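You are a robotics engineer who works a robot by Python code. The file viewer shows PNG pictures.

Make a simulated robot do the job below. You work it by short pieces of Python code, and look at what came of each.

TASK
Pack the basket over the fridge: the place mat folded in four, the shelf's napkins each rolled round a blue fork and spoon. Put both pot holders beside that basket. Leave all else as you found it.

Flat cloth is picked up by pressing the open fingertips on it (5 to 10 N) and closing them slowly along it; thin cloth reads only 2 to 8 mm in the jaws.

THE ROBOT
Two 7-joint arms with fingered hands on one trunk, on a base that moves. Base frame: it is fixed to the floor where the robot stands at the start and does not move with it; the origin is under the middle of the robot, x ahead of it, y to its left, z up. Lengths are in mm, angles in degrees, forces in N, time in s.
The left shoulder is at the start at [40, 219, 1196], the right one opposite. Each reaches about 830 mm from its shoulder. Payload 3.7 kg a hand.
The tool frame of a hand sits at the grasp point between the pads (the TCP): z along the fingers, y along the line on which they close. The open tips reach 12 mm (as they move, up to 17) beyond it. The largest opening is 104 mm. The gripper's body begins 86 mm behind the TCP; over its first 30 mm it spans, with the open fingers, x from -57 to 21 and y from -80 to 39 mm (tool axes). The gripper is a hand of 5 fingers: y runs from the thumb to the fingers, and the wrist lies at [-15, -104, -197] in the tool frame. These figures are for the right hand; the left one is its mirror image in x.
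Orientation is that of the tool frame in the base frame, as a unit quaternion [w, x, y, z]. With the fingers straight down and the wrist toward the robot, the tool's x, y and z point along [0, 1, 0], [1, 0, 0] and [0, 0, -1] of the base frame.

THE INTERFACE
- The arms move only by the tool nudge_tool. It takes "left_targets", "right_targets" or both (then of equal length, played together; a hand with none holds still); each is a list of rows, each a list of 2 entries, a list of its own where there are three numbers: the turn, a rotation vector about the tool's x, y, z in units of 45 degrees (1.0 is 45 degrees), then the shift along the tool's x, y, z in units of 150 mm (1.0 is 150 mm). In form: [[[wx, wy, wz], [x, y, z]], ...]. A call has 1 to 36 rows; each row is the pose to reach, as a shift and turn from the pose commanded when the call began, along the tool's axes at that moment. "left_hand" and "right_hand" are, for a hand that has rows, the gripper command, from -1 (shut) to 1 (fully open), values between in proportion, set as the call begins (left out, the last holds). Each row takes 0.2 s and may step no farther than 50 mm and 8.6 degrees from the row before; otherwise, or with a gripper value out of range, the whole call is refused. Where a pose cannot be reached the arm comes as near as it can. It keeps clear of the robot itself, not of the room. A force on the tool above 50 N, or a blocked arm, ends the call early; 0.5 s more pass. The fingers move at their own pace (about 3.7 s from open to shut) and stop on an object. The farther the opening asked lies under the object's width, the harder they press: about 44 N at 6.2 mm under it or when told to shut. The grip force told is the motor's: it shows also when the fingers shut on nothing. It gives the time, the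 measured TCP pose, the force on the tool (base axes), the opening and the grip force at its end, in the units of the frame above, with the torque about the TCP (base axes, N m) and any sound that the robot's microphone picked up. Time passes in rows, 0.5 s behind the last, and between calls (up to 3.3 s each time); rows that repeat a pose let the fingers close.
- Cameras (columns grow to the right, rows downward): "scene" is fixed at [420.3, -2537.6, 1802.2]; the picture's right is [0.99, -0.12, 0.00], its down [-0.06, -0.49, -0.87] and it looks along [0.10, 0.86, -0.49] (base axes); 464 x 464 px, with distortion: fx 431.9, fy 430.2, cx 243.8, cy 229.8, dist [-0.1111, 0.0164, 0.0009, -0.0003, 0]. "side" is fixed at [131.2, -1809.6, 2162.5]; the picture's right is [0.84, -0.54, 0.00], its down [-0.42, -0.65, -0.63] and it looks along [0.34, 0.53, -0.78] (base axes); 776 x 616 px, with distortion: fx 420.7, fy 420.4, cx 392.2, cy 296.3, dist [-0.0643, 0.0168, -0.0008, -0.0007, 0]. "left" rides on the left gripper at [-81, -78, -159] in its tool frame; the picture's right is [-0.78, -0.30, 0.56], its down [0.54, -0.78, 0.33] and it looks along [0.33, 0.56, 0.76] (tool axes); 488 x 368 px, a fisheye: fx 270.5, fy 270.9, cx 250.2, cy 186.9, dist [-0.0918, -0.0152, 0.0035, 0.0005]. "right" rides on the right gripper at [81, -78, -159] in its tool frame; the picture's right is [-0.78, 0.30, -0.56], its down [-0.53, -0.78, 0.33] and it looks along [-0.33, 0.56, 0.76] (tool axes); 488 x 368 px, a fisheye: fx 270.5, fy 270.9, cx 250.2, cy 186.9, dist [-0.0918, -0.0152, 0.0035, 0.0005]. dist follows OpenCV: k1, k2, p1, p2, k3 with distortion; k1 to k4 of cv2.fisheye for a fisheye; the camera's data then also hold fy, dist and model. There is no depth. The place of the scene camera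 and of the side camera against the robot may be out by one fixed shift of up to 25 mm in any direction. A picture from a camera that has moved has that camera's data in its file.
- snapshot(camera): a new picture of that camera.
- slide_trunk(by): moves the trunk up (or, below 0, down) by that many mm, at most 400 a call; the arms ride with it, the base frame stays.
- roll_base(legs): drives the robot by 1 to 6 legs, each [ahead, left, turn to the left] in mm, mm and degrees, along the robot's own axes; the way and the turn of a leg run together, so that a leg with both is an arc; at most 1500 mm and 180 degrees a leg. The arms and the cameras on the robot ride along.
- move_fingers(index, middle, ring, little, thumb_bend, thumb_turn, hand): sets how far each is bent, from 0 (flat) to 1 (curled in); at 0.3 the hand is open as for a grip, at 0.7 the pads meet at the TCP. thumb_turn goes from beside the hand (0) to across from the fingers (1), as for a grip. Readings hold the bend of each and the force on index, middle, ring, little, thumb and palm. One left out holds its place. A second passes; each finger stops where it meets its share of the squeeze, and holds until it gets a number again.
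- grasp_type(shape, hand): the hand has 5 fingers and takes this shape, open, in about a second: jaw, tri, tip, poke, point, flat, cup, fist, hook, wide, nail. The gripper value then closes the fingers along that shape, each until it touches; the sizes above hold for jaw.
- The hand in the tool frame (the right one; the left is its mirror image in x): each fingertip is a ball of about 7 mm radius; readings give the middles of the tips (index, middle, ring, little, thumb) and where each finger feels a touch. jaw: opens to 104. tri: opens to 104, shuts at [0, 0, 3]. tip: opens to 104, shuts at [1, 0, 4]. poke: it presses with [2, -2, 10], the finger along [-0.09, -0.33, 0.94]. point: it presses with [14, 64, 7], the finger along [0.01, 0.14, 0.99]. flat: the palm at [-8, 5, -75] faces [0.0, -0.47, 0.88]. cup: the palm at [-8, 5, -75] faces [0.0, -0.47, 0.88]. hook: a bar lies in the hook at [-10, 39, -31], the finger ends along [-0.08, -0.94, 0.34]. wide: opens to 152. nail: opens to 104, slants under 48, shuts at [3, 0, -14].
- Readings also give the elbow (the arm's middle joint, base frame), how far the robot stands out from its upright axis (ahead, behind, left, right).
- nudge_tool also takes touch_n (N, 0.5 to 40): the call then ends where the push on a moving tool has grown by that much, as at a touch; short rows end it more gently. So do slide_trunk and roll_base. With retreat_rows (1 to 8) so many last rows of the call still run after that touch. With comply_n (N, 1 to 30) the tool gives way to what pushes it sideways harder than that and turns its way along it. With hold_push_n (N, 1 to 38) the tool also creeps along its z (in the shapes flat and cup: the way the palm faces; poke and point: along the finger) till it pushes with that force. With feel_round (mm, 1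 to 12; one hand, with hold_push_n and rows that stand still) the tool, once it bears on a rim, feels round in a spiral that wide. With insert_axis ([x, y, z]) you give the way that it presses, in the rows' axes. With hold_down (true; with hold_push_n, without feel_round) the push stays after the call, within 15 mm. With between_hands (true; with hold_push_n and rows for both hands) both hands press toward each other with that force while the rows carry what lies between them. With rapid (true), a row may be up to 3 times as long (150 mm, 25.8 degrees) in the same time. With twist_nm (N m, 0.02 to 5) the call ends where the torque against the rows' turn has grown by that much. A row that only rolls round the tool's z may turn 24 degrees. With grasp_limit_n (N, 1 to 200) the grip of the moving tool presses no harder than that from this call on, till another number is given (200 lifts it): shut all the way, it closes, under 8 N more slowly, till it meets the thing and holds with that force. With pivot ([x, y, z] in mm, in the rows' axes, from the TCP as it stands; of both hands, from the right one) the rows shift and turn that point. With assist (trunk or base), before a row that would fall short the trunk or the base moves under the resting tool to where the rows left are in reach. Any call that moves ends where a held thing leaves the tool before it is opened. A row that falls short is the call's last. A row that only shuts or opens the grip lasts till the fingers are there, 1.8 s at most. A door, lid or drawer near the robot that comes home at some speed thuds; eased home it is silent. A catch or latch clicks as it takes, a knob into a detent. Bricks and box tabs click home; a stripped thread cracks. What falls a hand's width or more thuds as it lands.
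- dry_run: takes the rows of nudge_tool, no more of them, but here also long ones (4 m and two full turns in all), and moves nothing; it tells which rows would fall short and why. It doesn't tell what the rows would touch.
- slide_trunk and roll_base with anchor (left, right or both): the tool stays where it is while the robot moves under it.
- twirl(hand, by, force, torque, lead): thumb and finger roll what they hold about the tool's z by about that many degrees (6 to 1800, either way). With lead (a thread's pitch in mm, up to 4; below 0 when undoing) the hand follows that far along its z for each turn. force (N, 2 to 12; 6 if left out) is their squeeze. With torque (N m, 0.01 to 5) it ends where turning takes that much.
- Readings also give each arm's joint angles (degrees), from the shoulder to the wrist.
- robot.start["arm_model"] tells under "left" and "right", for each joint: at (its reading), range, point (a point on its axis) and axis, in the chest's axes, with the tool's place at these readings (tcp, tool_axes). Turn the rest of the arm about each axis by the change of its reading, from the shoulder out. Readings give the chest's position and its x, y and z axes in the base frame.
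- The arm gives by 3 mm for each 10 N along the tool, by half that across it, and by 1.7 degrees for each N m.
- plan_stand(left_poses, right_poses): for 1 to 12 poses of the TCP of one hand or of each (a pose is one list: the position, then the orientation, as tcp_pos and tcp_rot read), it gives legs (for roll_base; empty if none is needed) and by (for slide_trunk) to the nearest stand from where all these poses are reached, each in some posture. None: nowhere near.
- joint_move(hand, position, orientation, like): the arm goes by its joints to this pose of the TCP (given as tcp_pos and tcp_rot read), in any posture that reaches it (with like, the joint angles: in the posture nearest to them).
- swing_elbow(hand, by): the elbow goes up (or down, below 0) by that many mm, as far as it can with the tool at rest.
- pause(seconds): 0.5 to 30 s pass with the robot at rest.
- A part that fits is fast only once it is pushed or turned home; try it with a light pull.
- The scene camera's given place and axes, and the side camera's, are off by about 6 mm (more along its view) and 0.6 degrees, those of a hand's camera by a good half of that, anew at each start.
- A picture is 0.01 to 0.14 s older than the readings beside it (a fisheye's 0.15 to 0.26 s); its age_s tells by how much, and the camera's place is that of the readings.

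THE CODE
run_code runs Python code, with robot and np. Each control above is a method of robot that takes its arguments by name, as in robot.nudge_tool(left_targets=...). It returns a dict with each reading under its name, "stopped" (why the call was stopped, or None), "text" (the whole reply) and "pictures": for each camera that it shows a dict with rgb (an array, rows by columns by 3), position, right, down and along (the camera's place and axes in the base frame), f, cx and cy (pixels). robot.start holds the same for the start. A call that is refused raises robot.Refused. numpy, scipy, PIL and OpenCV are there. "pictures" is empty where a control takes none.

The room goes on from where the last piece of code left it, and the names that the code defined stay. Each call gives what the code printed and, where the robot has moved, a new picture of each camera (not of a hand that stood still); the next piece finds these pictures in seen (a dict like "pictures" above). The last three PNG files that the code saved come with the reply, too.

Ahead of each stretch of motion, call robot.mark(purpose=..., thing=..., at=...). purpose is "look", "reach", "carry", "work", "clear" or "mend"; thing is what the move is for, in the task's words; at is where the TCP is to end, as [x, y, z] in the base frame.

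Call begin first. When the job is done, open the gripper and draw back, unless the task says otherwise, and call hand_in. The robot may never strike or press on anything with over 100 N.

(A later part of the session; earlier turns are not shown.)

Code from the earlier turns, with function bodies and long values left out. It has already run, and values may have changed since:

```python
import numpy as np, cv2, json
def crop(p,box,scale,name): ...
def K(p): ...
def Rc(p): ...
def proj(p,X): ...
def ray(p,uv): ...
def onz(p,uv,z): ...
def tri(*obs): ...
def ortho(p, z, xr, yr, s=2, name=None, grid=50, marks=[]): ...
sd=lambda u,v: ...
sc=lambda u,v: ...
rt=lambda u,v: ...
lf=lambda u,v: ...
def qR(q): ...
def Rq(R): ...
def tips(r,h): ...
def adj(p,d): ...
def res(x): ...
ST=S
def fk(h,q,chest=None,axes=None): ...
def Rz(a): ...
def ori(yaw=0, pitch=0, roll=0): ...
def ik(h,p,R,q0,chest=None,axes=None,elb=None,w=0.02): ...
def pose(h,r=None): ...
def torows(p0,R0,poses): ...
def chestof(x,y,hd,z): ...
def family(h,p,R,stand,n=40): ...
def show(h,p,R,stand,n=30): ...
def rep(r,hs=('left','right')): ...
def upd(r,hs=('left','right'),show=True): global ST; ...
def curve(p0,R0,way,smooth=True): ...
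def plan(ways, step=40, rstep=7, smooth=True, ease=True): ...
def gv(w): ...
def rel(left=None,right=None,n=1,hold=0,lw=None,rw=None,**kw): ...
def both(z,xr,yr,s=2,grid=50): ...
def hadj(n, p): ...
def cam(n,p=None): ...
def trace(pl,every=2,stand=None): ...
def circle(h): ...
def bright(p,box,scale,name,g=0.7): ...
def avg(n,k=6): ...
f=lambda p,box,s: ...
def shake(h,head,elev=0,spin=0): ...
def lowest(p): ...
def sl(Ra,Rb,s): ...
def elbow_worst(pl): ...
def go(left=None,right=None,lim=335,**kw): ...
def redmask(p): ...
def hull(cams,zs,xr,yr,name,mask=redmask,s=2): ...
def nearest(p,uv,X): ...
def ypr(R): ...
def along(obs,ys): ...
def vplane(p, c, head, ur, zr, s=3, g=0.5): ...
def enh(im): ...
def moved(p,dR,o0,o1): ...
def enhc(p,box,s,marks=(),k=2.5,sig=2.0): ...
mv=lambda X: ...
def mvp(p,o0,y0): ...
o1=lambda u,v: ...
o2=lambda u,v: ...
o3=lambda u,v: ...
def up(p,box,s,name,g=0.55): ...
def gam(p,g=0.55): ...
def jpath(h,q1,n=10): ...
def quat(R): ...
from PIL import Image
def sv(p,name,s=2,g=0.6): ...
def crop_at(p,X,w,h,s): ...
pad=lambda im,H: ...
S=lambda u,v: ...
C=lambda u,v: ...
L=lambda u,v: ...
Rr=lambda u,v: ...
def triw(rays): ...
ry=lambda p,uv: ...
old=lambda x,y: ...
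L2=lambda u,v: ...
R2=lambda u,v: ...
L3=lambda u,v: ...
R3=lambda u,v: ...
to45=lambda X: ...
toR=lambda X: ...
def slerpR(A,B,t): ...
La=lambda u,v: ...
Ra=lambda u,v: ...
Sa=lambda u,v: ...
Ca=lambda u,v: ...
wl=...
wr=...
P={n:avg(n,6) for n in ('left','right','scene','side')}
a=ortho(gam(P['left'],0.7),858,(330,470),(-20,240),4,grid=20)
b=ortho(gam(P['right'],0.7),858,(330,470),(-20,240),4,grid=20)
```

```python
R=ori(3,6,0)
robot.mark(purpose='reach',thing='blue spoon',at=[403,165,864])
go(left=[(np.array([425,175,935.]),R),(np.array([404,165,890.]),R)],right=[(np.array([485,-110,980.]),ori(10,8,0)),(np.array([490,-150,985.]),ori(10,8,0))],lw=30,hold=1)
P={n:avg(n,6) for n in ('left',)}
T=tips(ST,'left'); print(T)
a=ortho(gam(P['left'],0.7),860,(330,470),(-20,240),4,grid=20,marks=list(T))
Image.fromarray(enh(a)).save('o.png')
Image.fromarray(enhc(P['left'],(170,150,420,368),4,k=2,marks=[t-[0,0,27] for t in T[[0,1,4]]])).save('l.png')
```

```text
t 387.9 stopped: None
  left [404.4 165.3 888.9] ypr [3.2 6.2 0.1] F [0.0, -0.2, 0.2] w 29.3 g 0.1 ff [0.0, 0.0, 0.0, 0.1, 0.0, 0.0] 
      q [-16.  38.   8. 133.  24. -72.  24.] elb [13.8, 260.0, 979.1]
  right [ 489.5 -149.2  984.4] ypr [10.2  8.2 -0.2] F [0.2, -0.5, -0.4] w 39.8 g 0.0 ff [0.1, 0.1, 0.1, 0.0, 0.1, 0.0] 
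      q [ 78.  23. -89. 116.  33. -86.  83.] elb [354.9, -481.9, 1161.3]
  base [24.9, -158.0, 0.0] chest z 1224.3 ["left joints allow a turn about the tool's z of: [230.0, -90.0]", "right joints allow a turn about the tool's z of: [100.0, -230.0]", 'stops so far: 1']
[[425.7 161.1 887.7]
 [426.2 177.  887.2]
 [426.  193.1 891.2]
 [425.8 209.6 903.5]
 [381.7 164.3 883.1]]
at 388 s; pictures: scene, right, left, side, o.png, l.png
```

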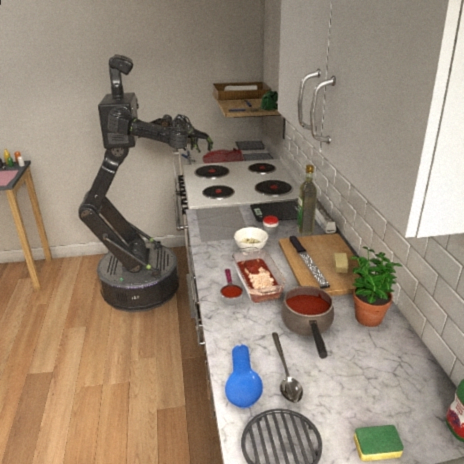

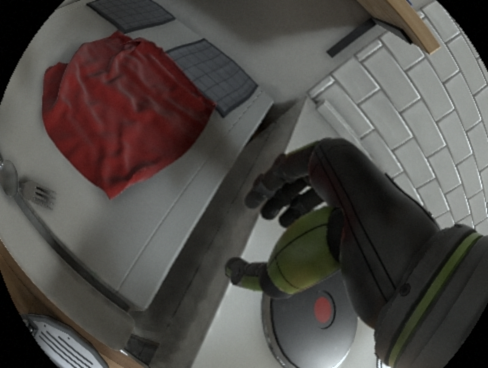

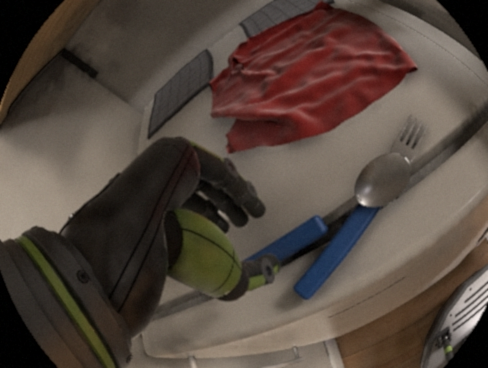

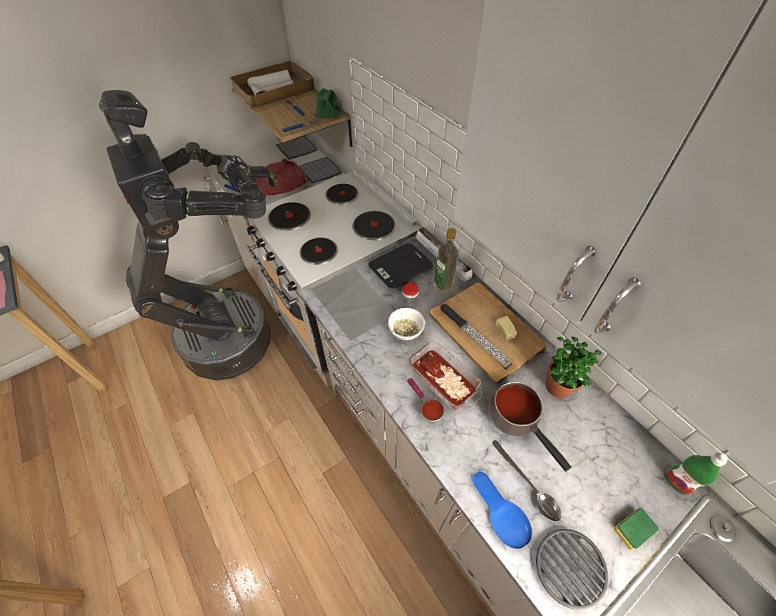

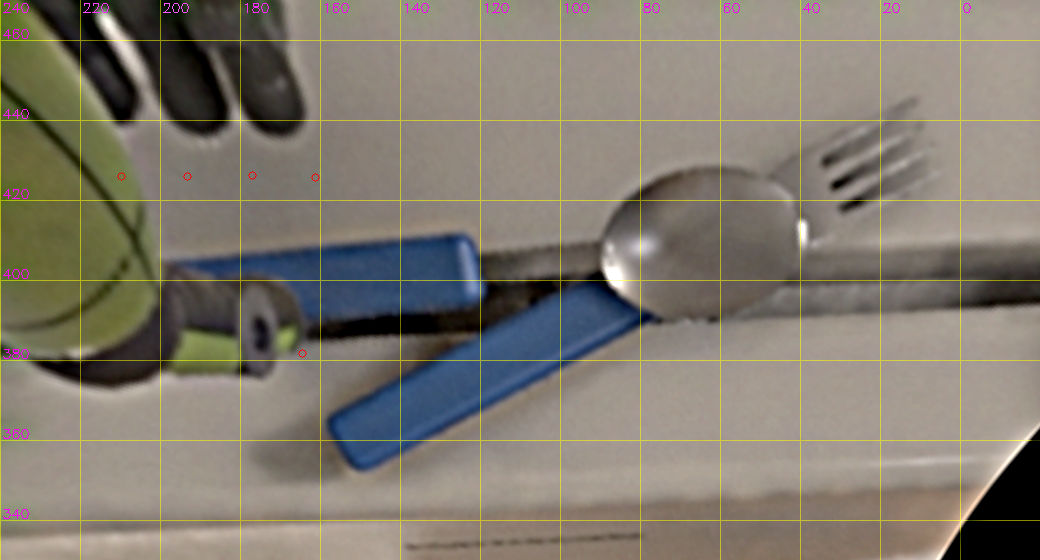

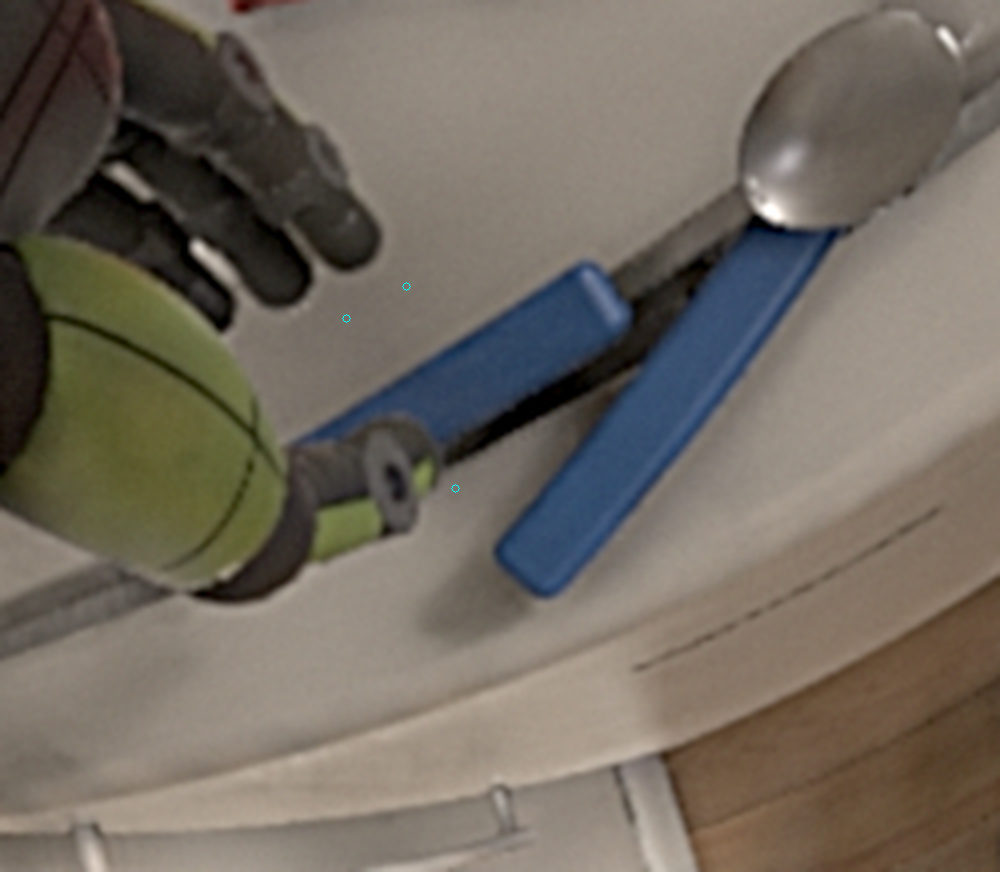

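```python
rel(left=(-2,1,-30),n=3,touch_n=3)
p=pose('left')[0]
rel(left=(0,0,1.0),hold=7,lw=0,grasp_limit_n=15)
print(tips(ST,'left'))
P={n:avg(n,4) for n in ('left',)}
Image.fromarray(enhc(P['left'],(170,150,420,368),4,k=2)).save('l.png')
```

```text
t 389.5 stopped: None
  left [402.3 166.2 859. ] ypr [3.1 6.2 0.2] F [-0.3, -0.5, 0.5] w 29.3 g 0.1 ff [0.0, 0.0, 0.0, 0.0, 0.0, 0.1] 
      q [-18.  36.   6. 129.  22. -67.  22.] elb [1.1, 251.0, 974.9]
  base [24.9, -158.1, 0.0] chest z 1224.3 ["left joints allow a turn about the tool's z of: [230.0, -100.0]", 'stops so far: 1']
t 391.3 stopped: None
  left [402.7 166.1 860.7] ypr [3.  6.3 0.2] F [1.3, -0.5, 1.4] w 12.6 g 14.6 ff [6.9, 4.1, 2.7, 0.0, 13.1, 0.0] 
      q [-18.  36.   6. 130.  22. -67.  22.] elb [1.0, 251.0, 976.1]
  base [24.9, -158.1, 0.0] chest z 1224.3 ["left joints allow a turn about the tool's z of: [230.0, -100.0]", 'stops so far: 1']
[[417.6 160.5 858.9]
 [415.6 177.8 857.9]
 [414.  193.8 861.5]
 [409.1 209.4 874.2]
 [388.4 165.9 856.9]]
at 391 s; pictures: scene, left, side, l.png
```

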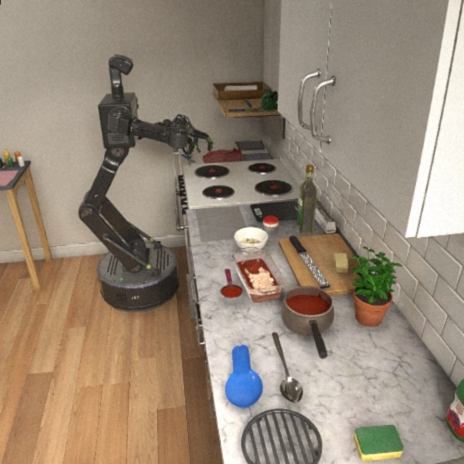

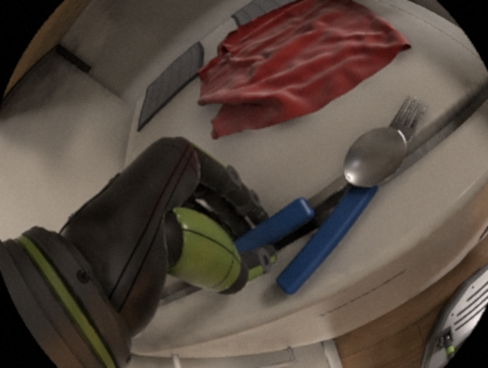

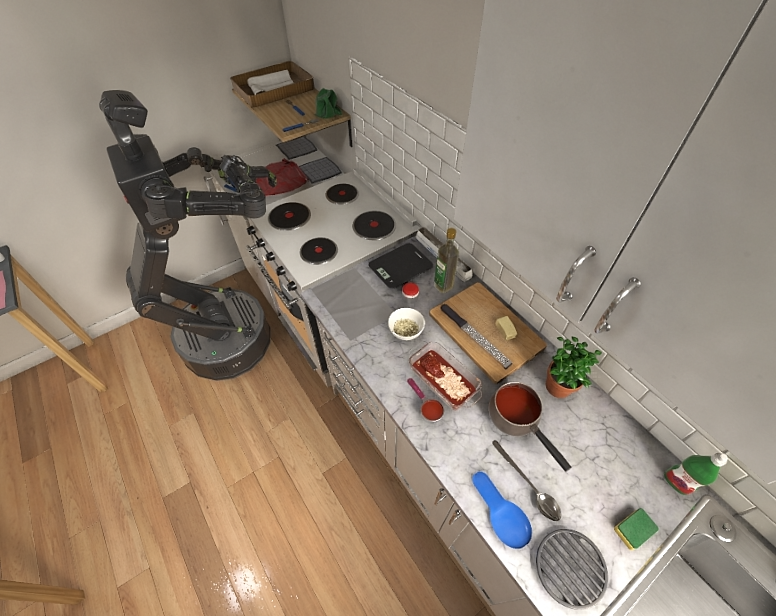

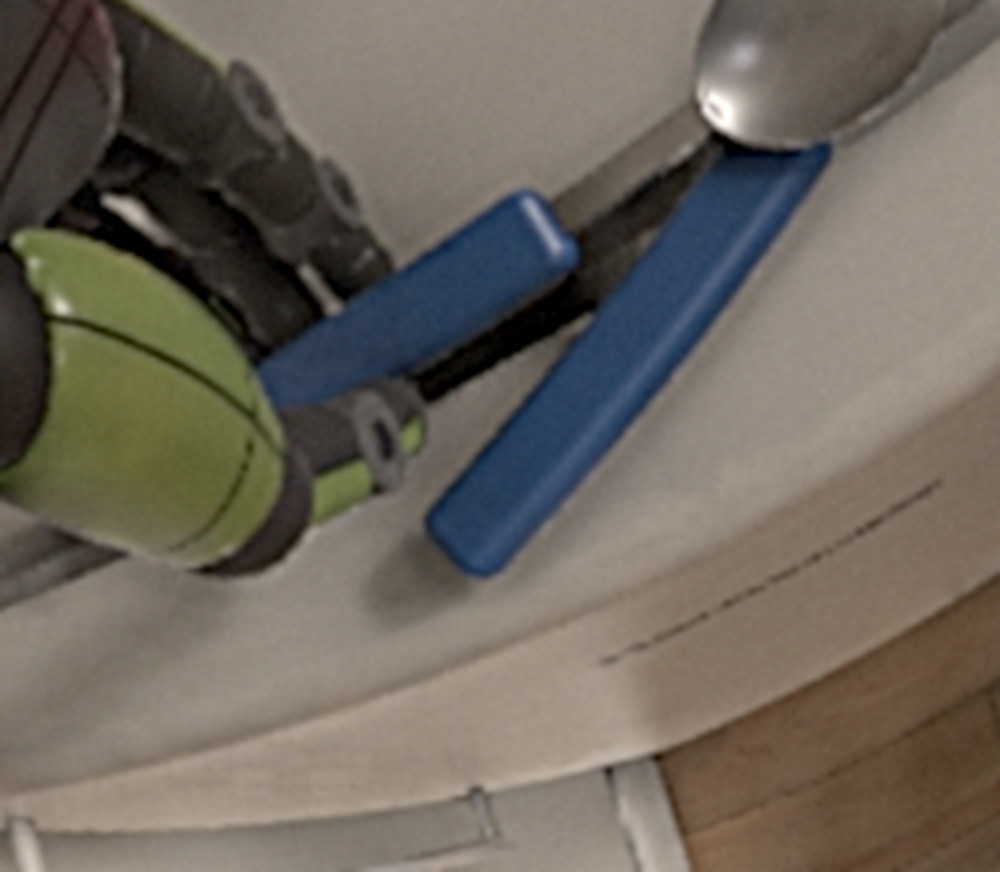

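```python
R=ori(0,6,0); R0=pose('left')[1]
robot.mark(purpose='carry',thing='blue spoon',at=[606,108,864])
go(left=[(np.array([404,166,885.]),R0),(np.array([450,155,905.]),R0),(np.array([570,115,903.]),R),(np.array([606,108,878.]),R)],step=35)
rel(left=(0,0,-17),n=3,touch_n=2)
P={n:avg(n,4) for n in ('left','right')}
a=ortho(gam(P['left'],0.7),856,(330,780),(-130,280),2); b=ortho(gam(P['right'],0.7),856,(330,780),(-130,280),2)
Image.fromarray(np.hstack([enh(a),enh(b)])).save('o.png')
```

```text
t 393.6 stopped: None
  left [606.3 108.3 877.1] ypr [0.4 5.8 0.1] F [-0.2, -0.5, -0.2] w 12.3 g 14.5 ff [7.5, 3.8, 1.7, 0.0, 14.0, 0.1] 
      q [ 27.  25. -17.  93.  19. -70.  18.] elb [210.0, 195.0, 975.0]
  base [24.9, -158.1, 0.0] chest z 1224.2 ["left joints allow a turn about the tool's z of: [110.0, -140.0]", 'stops so far: 1']
t 395.0 stopped: stopped in row 3 (left hand): the force on the tool changed by as much as was asked; the commanded pose now lies on the row's line, as far along as the tool got
  left [606.6 108.4 863.9] ypr [0.4 5.8 0.1] F [-0.1, -0.6, 0.0] w 13.4 g 14.6 ff [7.7, 4.0, 1.8, 0.0, 13.5, 0.0] 
      q [ 26.  25. -17.  92.  19. -68.  18.] elb [206.0, 193.0, 971.9]
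  base [24.9, -158.1, 0.0] chest z 1224.2 ["left joints allow a turn about the tool's z of: [110.0, -130.0]", 'stops so far: 1', "stopped in row 3 (left hand): the force on the tool changed by as much as was asked; the commanded pose now lies on the row's line, as far along as the tool got"]
at 395 s; pictures: scene, left, side, o.png
```

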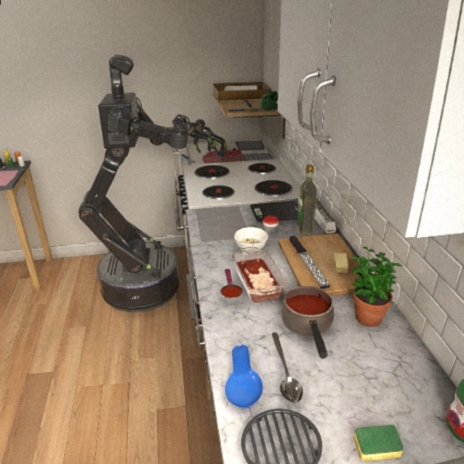

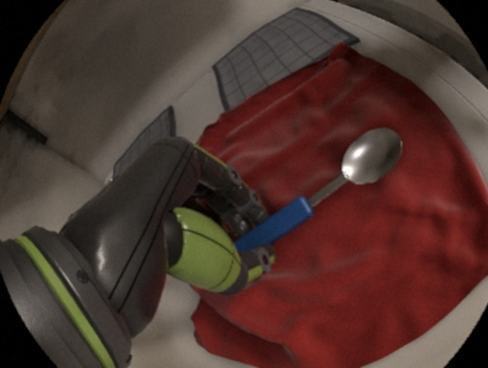

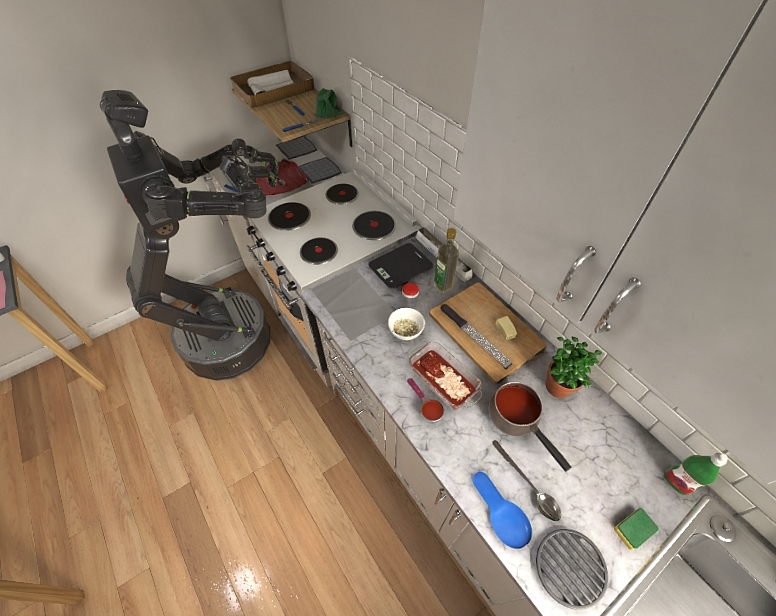

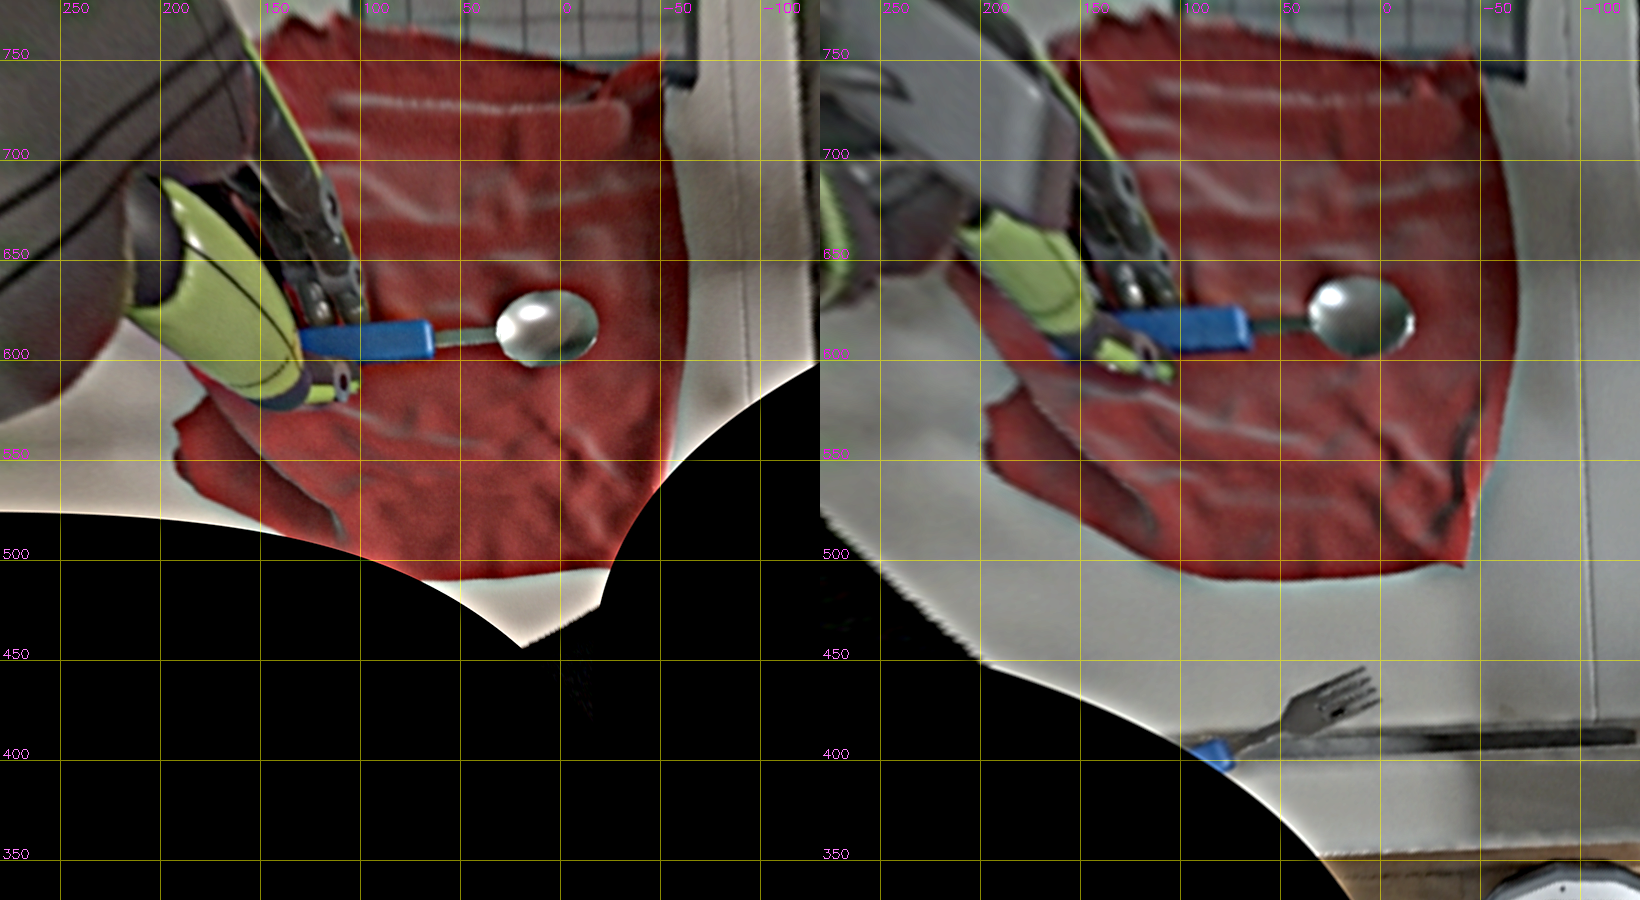

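```python
robot.mark(purpose='clear',thing='blue spoon',at=[600,108,895])
rel(left=(0,0,2),hold=2,lw=25)
robot.mark(purpose='reach',thing='blue fork',at=[386,108,860])
R=ori(22,8,0); R0=pose('left')[1]
go(left=[(np.array([604,108,892.]),R0),(np.array([560,108,912.]),ori(5,7,0)),(np.array([430,108,910.]),R),(np.array([388,108,888.]),R)],lw=32,hold=1)
P={n:avg(n,6) for n in ('left',)}
T=tips(ST,'left'); print(T)
a=ortho(gam(P['left'],0.7),852,(330,470),(-20,240),4,grid=20,marks=list(T))
Image.fromarray(enh(a)).save('o.png')
Image.fromarray(enhc(P['left'],(170,120,440,368),4,k=2,marks=[t-[0,0,33] for t in T[[0,1,4]]])).save('l.png')
```

```text
t 396.0 stopped: None
  left [606.5 108.5 865.9] ypr [0.4 5.9 0.1] F [0.0, -0.4, 0.3] w 25.3 g 0.0 ff [0.0, 0.0, 0.0, 0.0, 0.0, 0.1] 
      q [ 26.  25. -17.  92.  19. -68.  18.] elb [207.1, 194.1, 972.1]
  base [24.9, -158.1, 0.0] chest z 1224.2 ["left joints allow a turn about the tool's z of: [110.0, -140.0]", 'stops so far: 1']
t 398.0 stopped: None
  left [387.3 108.9 888.6] ypr [21.9  7.9 -0.2] F [-0.4, -0.3, 0.0] w 33.5 g 0.0 ff [0.0, 0.1, 0.0, 0.0, 0.0, 0.1] 
      q [-11.  28. -12. 140.  -7. -89.  45.] elb [31.1, 207.9, 943.0]
  base [24.9, -158.0, 0.0] chest z 1224.4 ["left joints allow a turn about the tool's z of: [290.0, -60.0]", 'stops so far: 1']
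[[411.4 112.3 888.6]
 [406.  127.9 888.3]
 [397.8 143.9 891.6]
 [393.1 157.3 905. ]
 [366.8 101.2 884.2]]
at 398 s; pictures: scene, left, side, o.png, l.png
```

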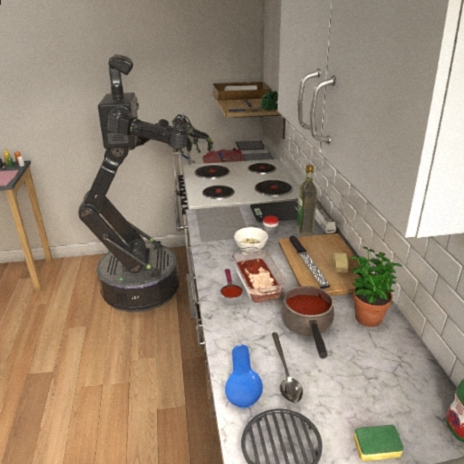

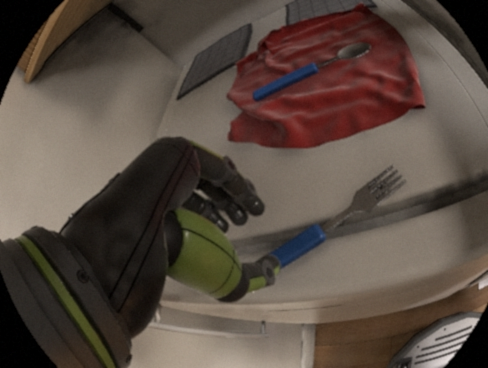

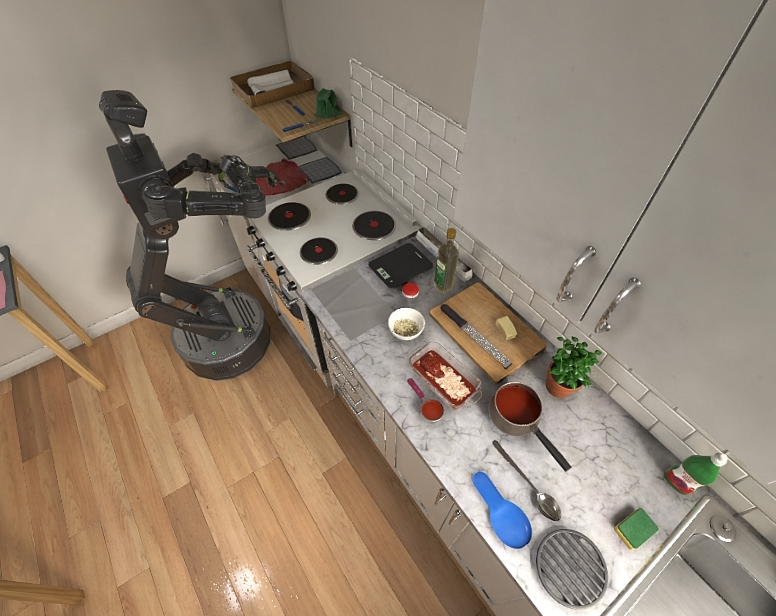

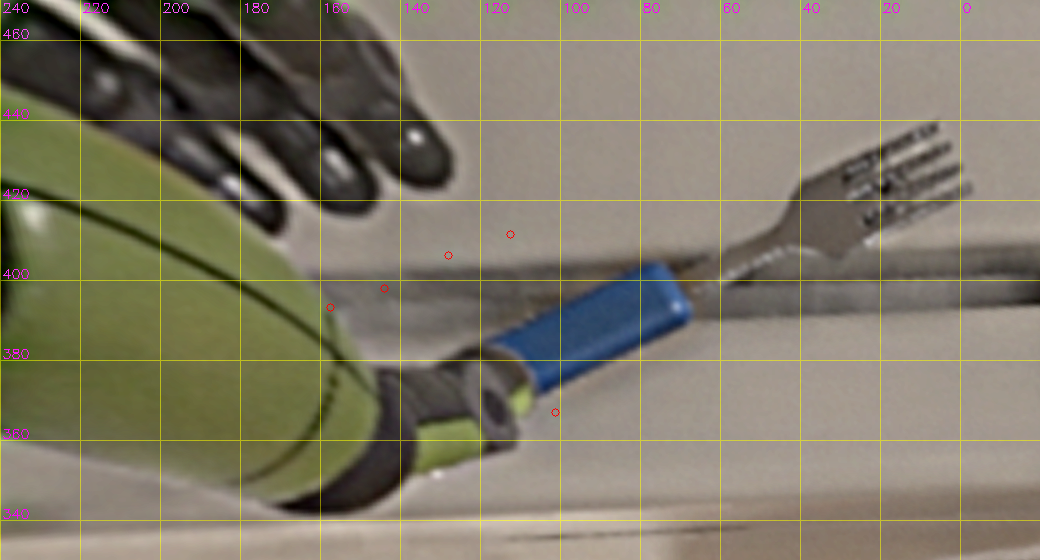

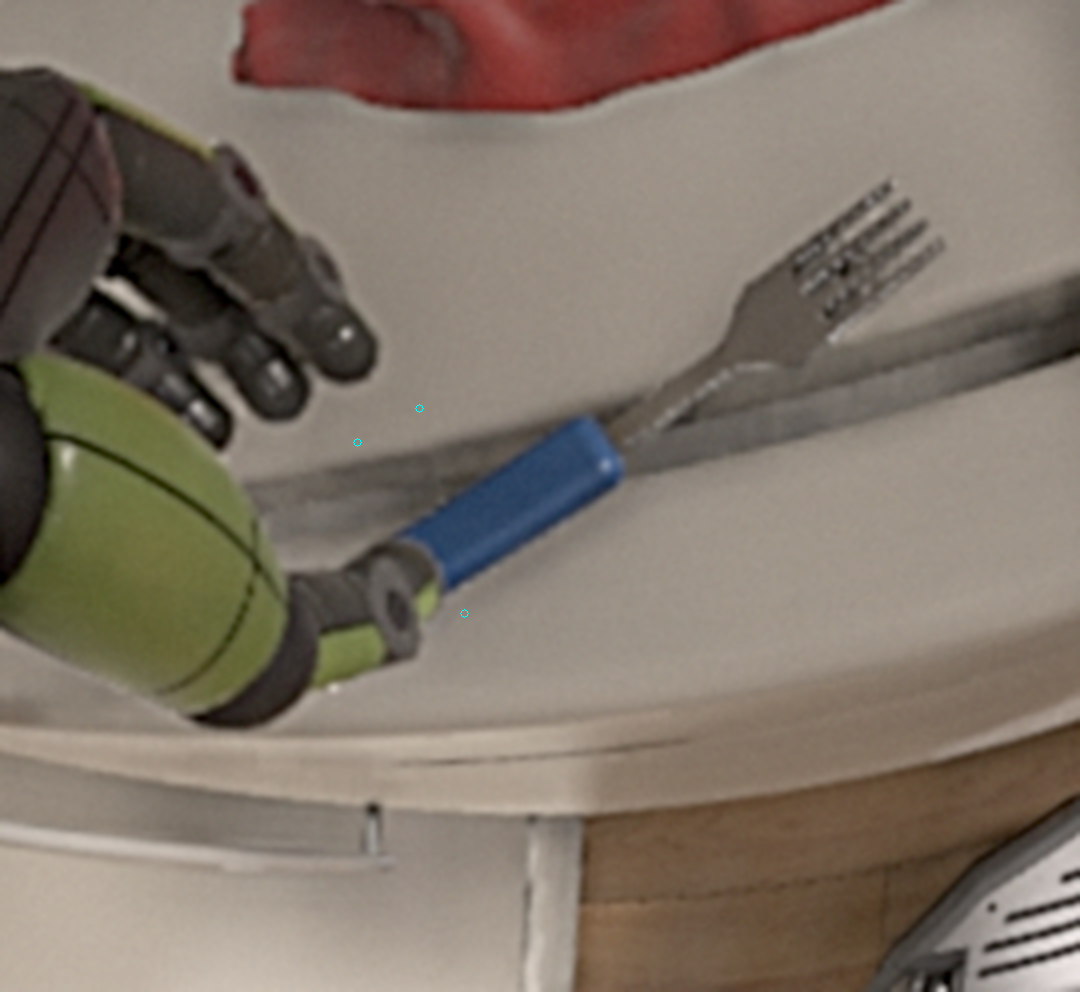

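```python
R=ori(25,8,0)
go(left=[(np.array([378,113,872.]),R)],lw=24,hold=1)
rel(left=(0,0,-22),n=3,touch_n=3)
print(tips(ST,'left'))
P={n:avg(n,4) for n in ('left',)}
Image.fromarray(enhc(P['left'],(170,120,440,368),4,k=2)).save('l.png')
```

```text
t 398.9 stopped: None
  left [378.2 113.1 871.9] ypr [24.7  8.   0.3] F [-0.2, -0.4, 0.5] w 27.4 g 0.1 ff [0.0, 0.0, 0.0, 0.0, 0.1, 0.0] 
      q [-14.  26. -12. 138. -12. -87.  48.] elb [14.0, 202.0, 943.0]
  base [24.9, -158.1, 0.0] chest z 1224.4 ["left joints allow a turn about the tool's z of: [300.0, -70.0]", 'stops so far: 1']
t 400.3 stopped: stopped in row 3 (left hand): the force on the tool changed by as much as was asked; the commanded pose now lies on the row's line, as far along as the tool got
  left [378.4 112.7 858.3] ypr [24.7  8.   0.3] F [0.0, -0.4, 1.0] w 24.9 g 0.0 ff [0.0, 0.0, 0.0, 0.1, 0.7, 0.0] 
      q [-15.  26. -13. 136. -13. -84.  48.] elb [8.0, 200.1, 943.1]
  base [24.9, -158.1, 0.0] chest z 1224.4 ["left joints allow a turn about the tool's z of: [300.0, -70.0]", 'stops so far: 1', "stopped in row 3 (left hand): the force on the tool changed by as much as was asked; the commanded pose now lies on the row's line, as far along as the tool got"]
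[[398.4 115.3 856.4]
 [392.2 131.6 858.5]
 [384.7 146.7 861.8]
 [379.7 159.1 872.8]
 [360.3 104.7 852.8]]
at 400 s; pictures: scene, left, side, l.png
```

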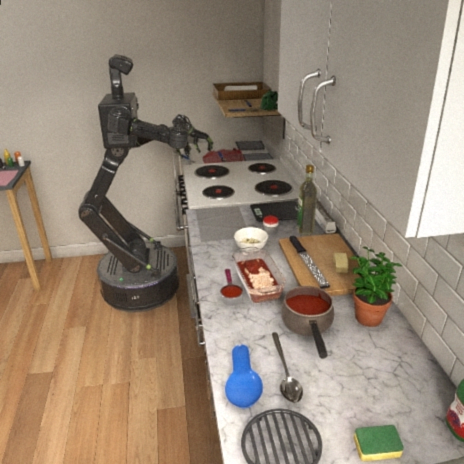

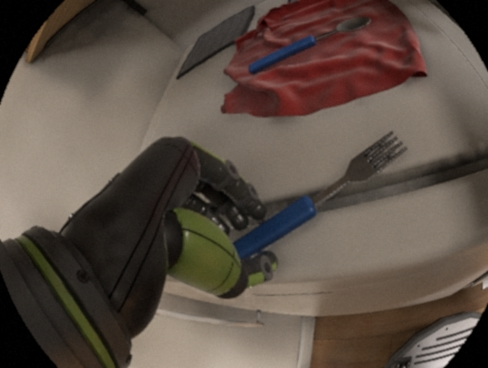

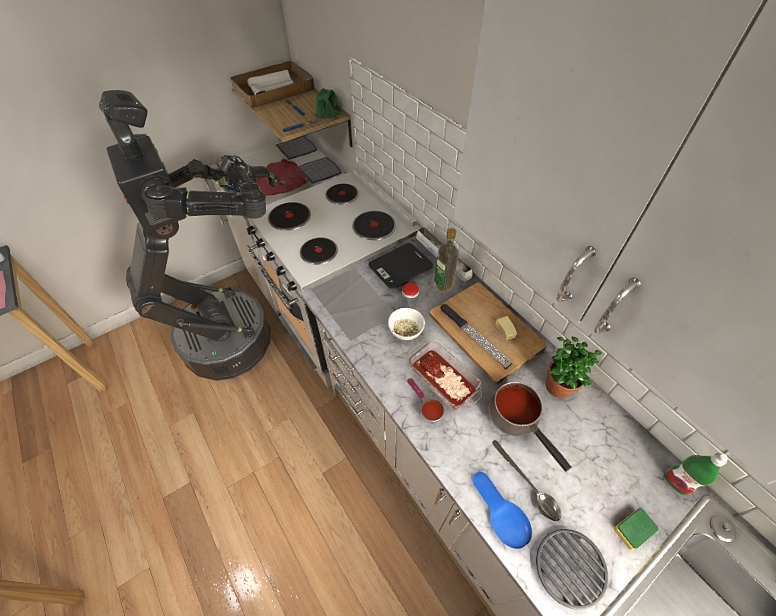

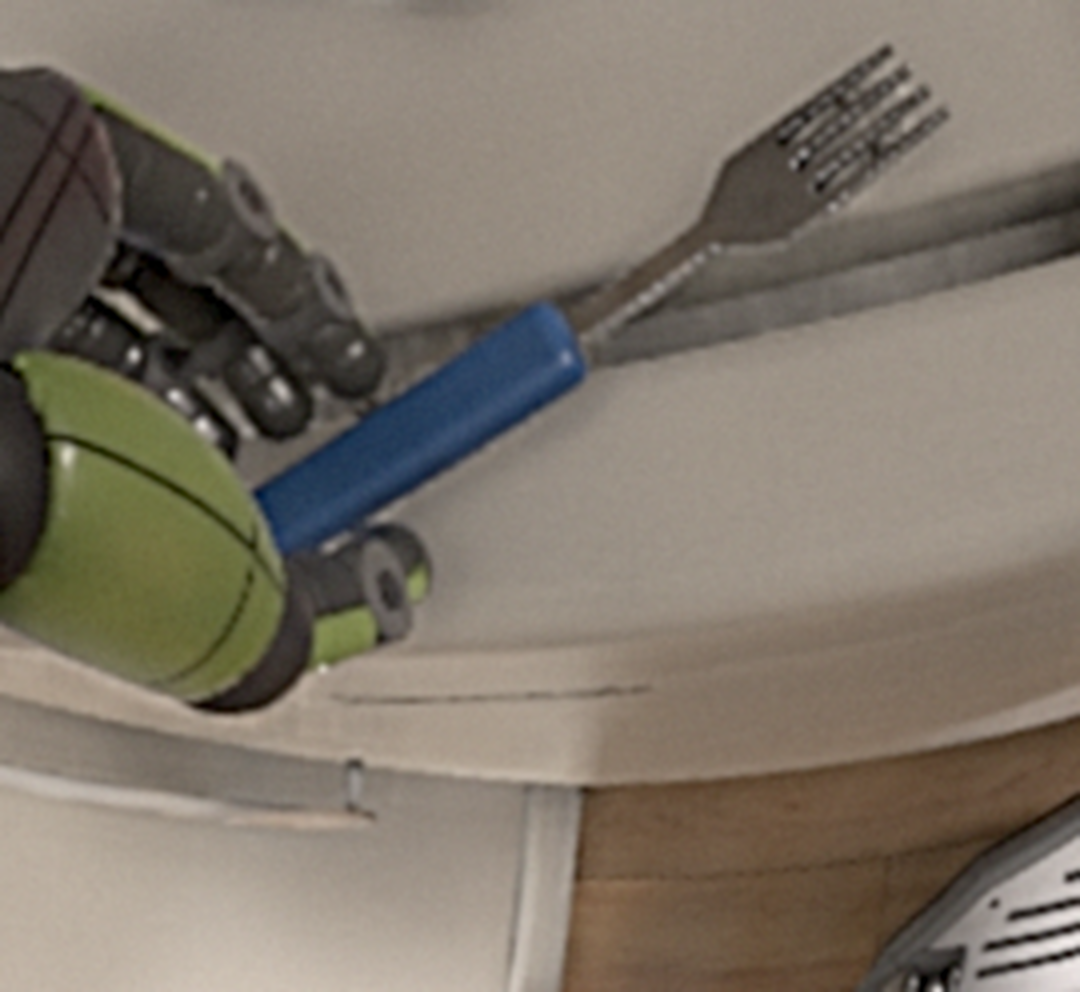

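```python
rel(left=(0,0,0.5),hold=6,lw=0,grasp_limit_n=15)
print(tips(ST,'left'))
if ST['left_width']>8 and ST['left_grasp_force']>10:
    robot.mark(purpose='carry',thing='blue fork',at=[586,113,874])
    R0=pose('left')[1]; R=ori(2,8,0)
    go(left=[(np.array([380,113,882.]),R0),(np.array([430,113,905.]),ori(18,8,0)),(np.array([540,114,905.]),R),(np.array([582,114,890.]),R)],step=35,hold=1)
P={n:avg(n,4) for n in ('left','right')}
Image.fromarray(enhc(P['left'],(170,80,440,330),4,k=2)).save('l.png')
a=ortho(gam(P['left'],0.7),860,(480,720),(-80,220),3,grid=20); b=ortho(gam(P['right'],0.7),860,(480,720),(-80,220),3,grid=20)
Image.fromarray(np.hstack([enh(a),enh(b)])).save('o.png')
```

```text
t 402.9 stopped: None
  left [378.4 112.7 862.1] ypr [24.7  8.4  0.3] F [-1.3, 0.1, 8.0] w 10.2 g 15.0 ff [7.2, 9.1, 0.0, 0.0, 12.9, 0.0] 
      q [-15.  26. -13. 137. -13. -84.  48.] elb [9.0, 200.0, 943.0]
  base [24.8, -158.1, 0.0] chest z 1224.4 ["left joints allow a turn about the tool's z of: [300.0, -70.0]", 'stops so far: 1']
[[390.3 111.6 860.1]
 [383.6 127.2 859.5]
 [371.7 138.8 863.1]
 [366.1 154.8 875.5]
 [368.5 107.9 858.1]]
t 404.8 stopped: None
  left [582.4 114.9 885.9] ypr [ 2.4  7.5 -0.2] F [-0.4, -0.3, -0.1] w 7.1 g 14.8 ff [8.0, 7.2, 0.0, 0.0, 13.1, 0.0] 
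      q [ 22.  28. -15. 101.  18. -71.  21.] elb [186.1, 206.8, 968.8]
  base [24.9, -158.1, 0.0] chest z 1224.4 ["left joints allow a turn about the tool's z of: [170.0, -180.0]", 'stops so far: 1']
at 405 s; pictures: scene, left, side, l.png, o.png
```

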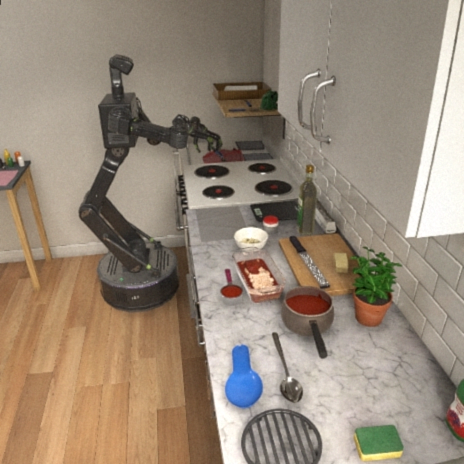

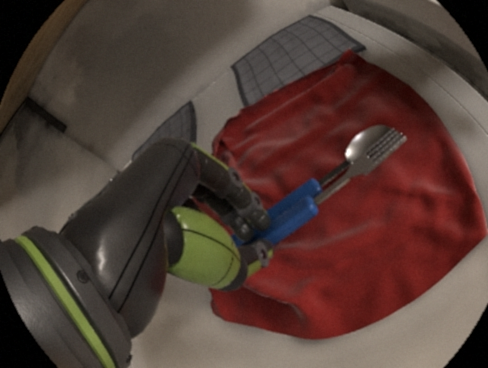

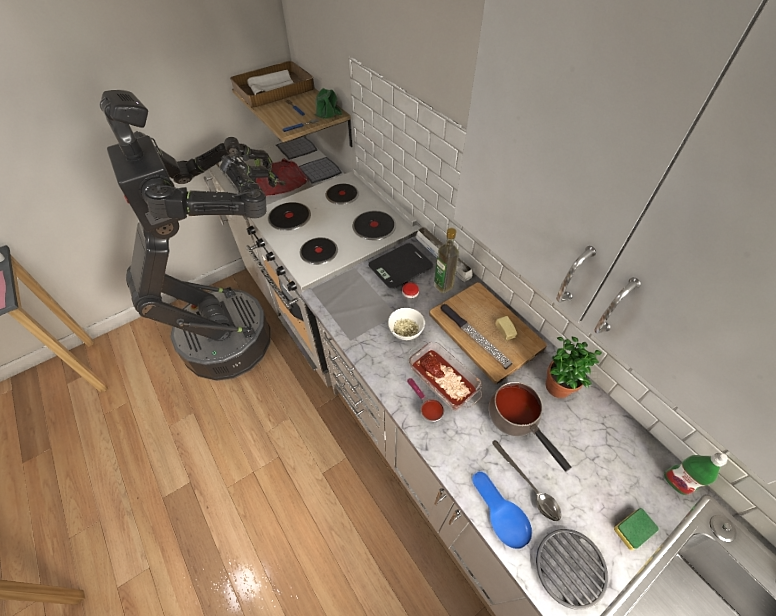

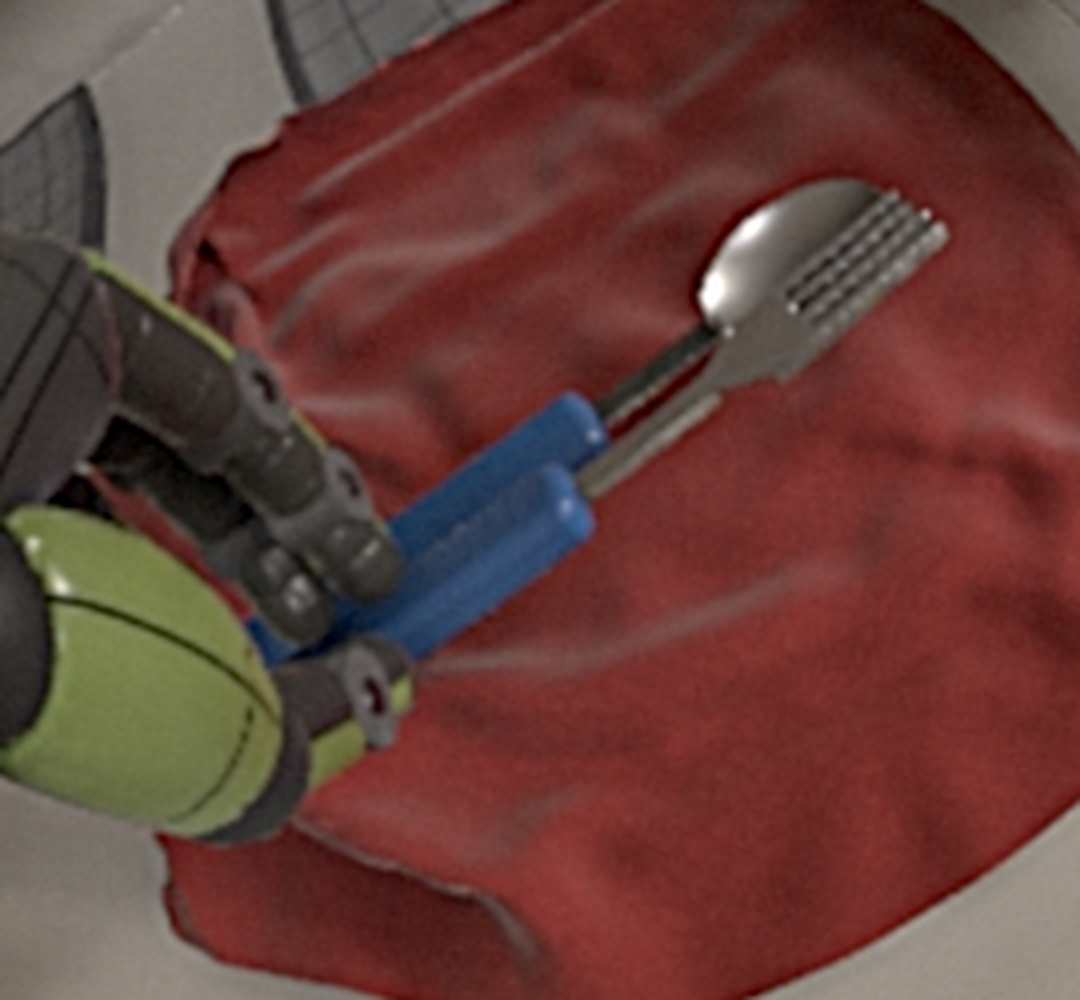

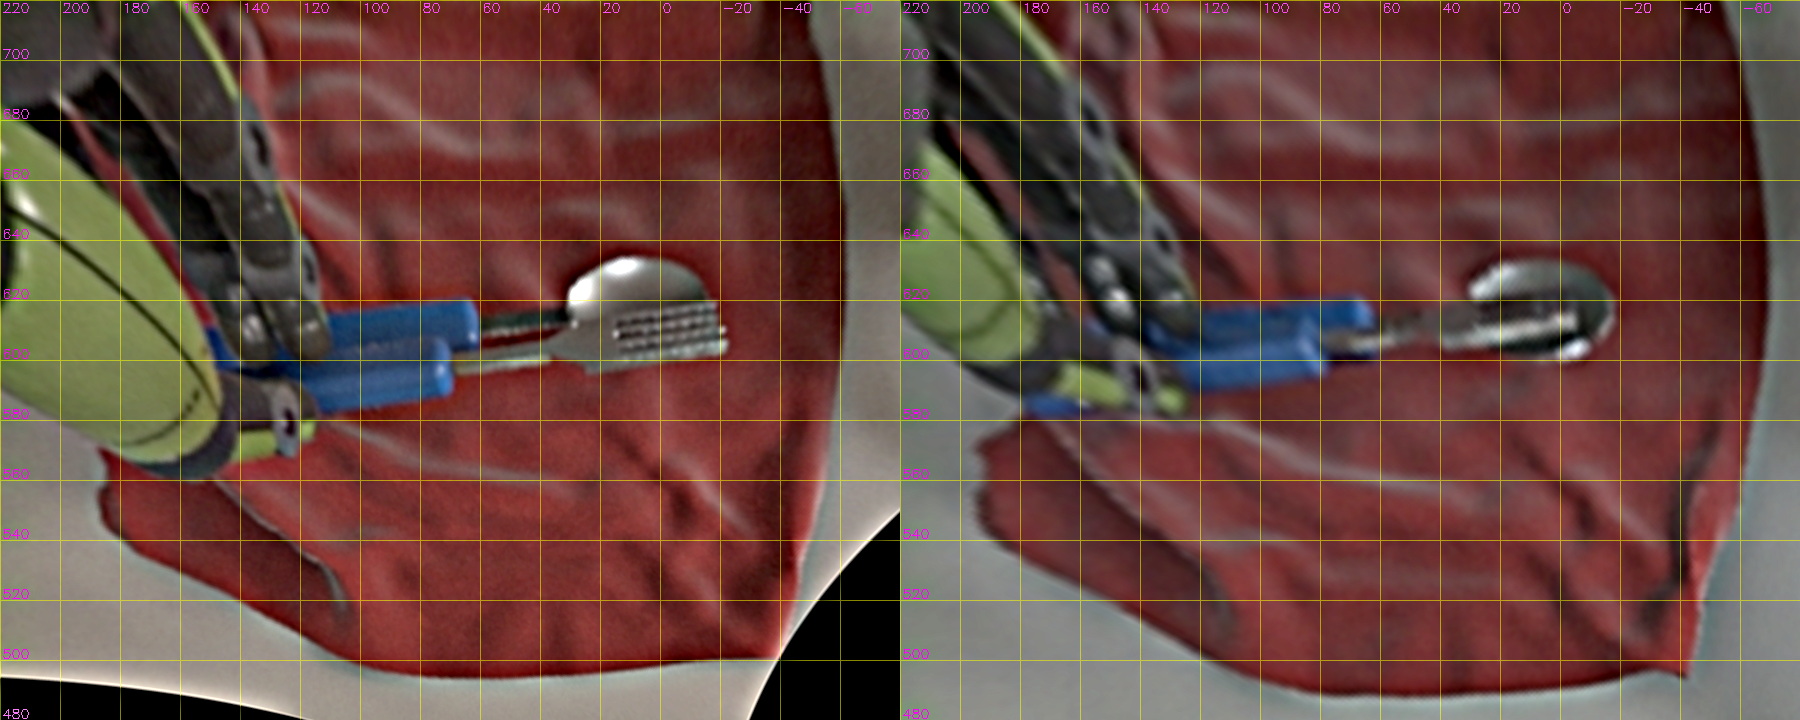

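```python
rel(left=(5,-4,-20),n=3,touch_n=2)
robot.mark(purpose='clear',thing='blue fork',at=[575,112,900])
rel(left=(-4,0,3),n=3,hold=1,lw=21)
P={n:avg(n,4) for n in ('left','right')}
a=ortho(gam(P['left'],0.7),860,(480,720),(-80,220),3,grid=20); b=ortho(gam(P['right'],0.7),860,(480,720),(-80,220),3,grid=20)
Image.fromarray(np.hstack([enh(a),enh(b)])).save('o.png')
```

```text
t 406.3 stopped: stopped in row 3 (left hand): the force on the tool changed by as much as was asked; the commanded pose now lies on the row's line, as far along as the tool got
  left [586.  112.5 871. ] ypr [ 2.4  7.7 -0.2] F [-0.2, -0.6, 0.5] w 7.4 g 14.7 ff [8.0, 7.4, 1.0, 0.1, 13.2, 0.0] 
      q [ 21.  27. -15.  98.  17. -69.  21.] elb [185.1, 202.0, 966.1]
  base [24.9, -158.1, 0.0] chest z 1224.4 ["left joints allow a turn about the tool's z of: [140.0, -160.0]", 'stops so far: 1', "stopped in row 3 (left hand): the force on the tool changed by as much as was asked; the commanded pose now lies on the row's line, as far along as the tool got"]
t 407.5 stopped: None
  left [582.1 112.3 873.4] ypr [ 2.5  7.7 -0.3] F [0.0, -0.4, 0.2] w 20.4 g 0.1 ff [0.0, 0.0, 0.1, 0.0, 0.0, 0.0] 
      q [ 21.  27. -15. 100.  17. -69.  22.] elb [182.0, 203.1, 965.1]
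  base [24.9, -158.1, 0.0] chest z 1224.4 ["left joints allow a turn about the tool's z of: [150.0, -170.0]", 'stops so far: 1']
at 408 s; pictures: scene, left, side, o.png
```

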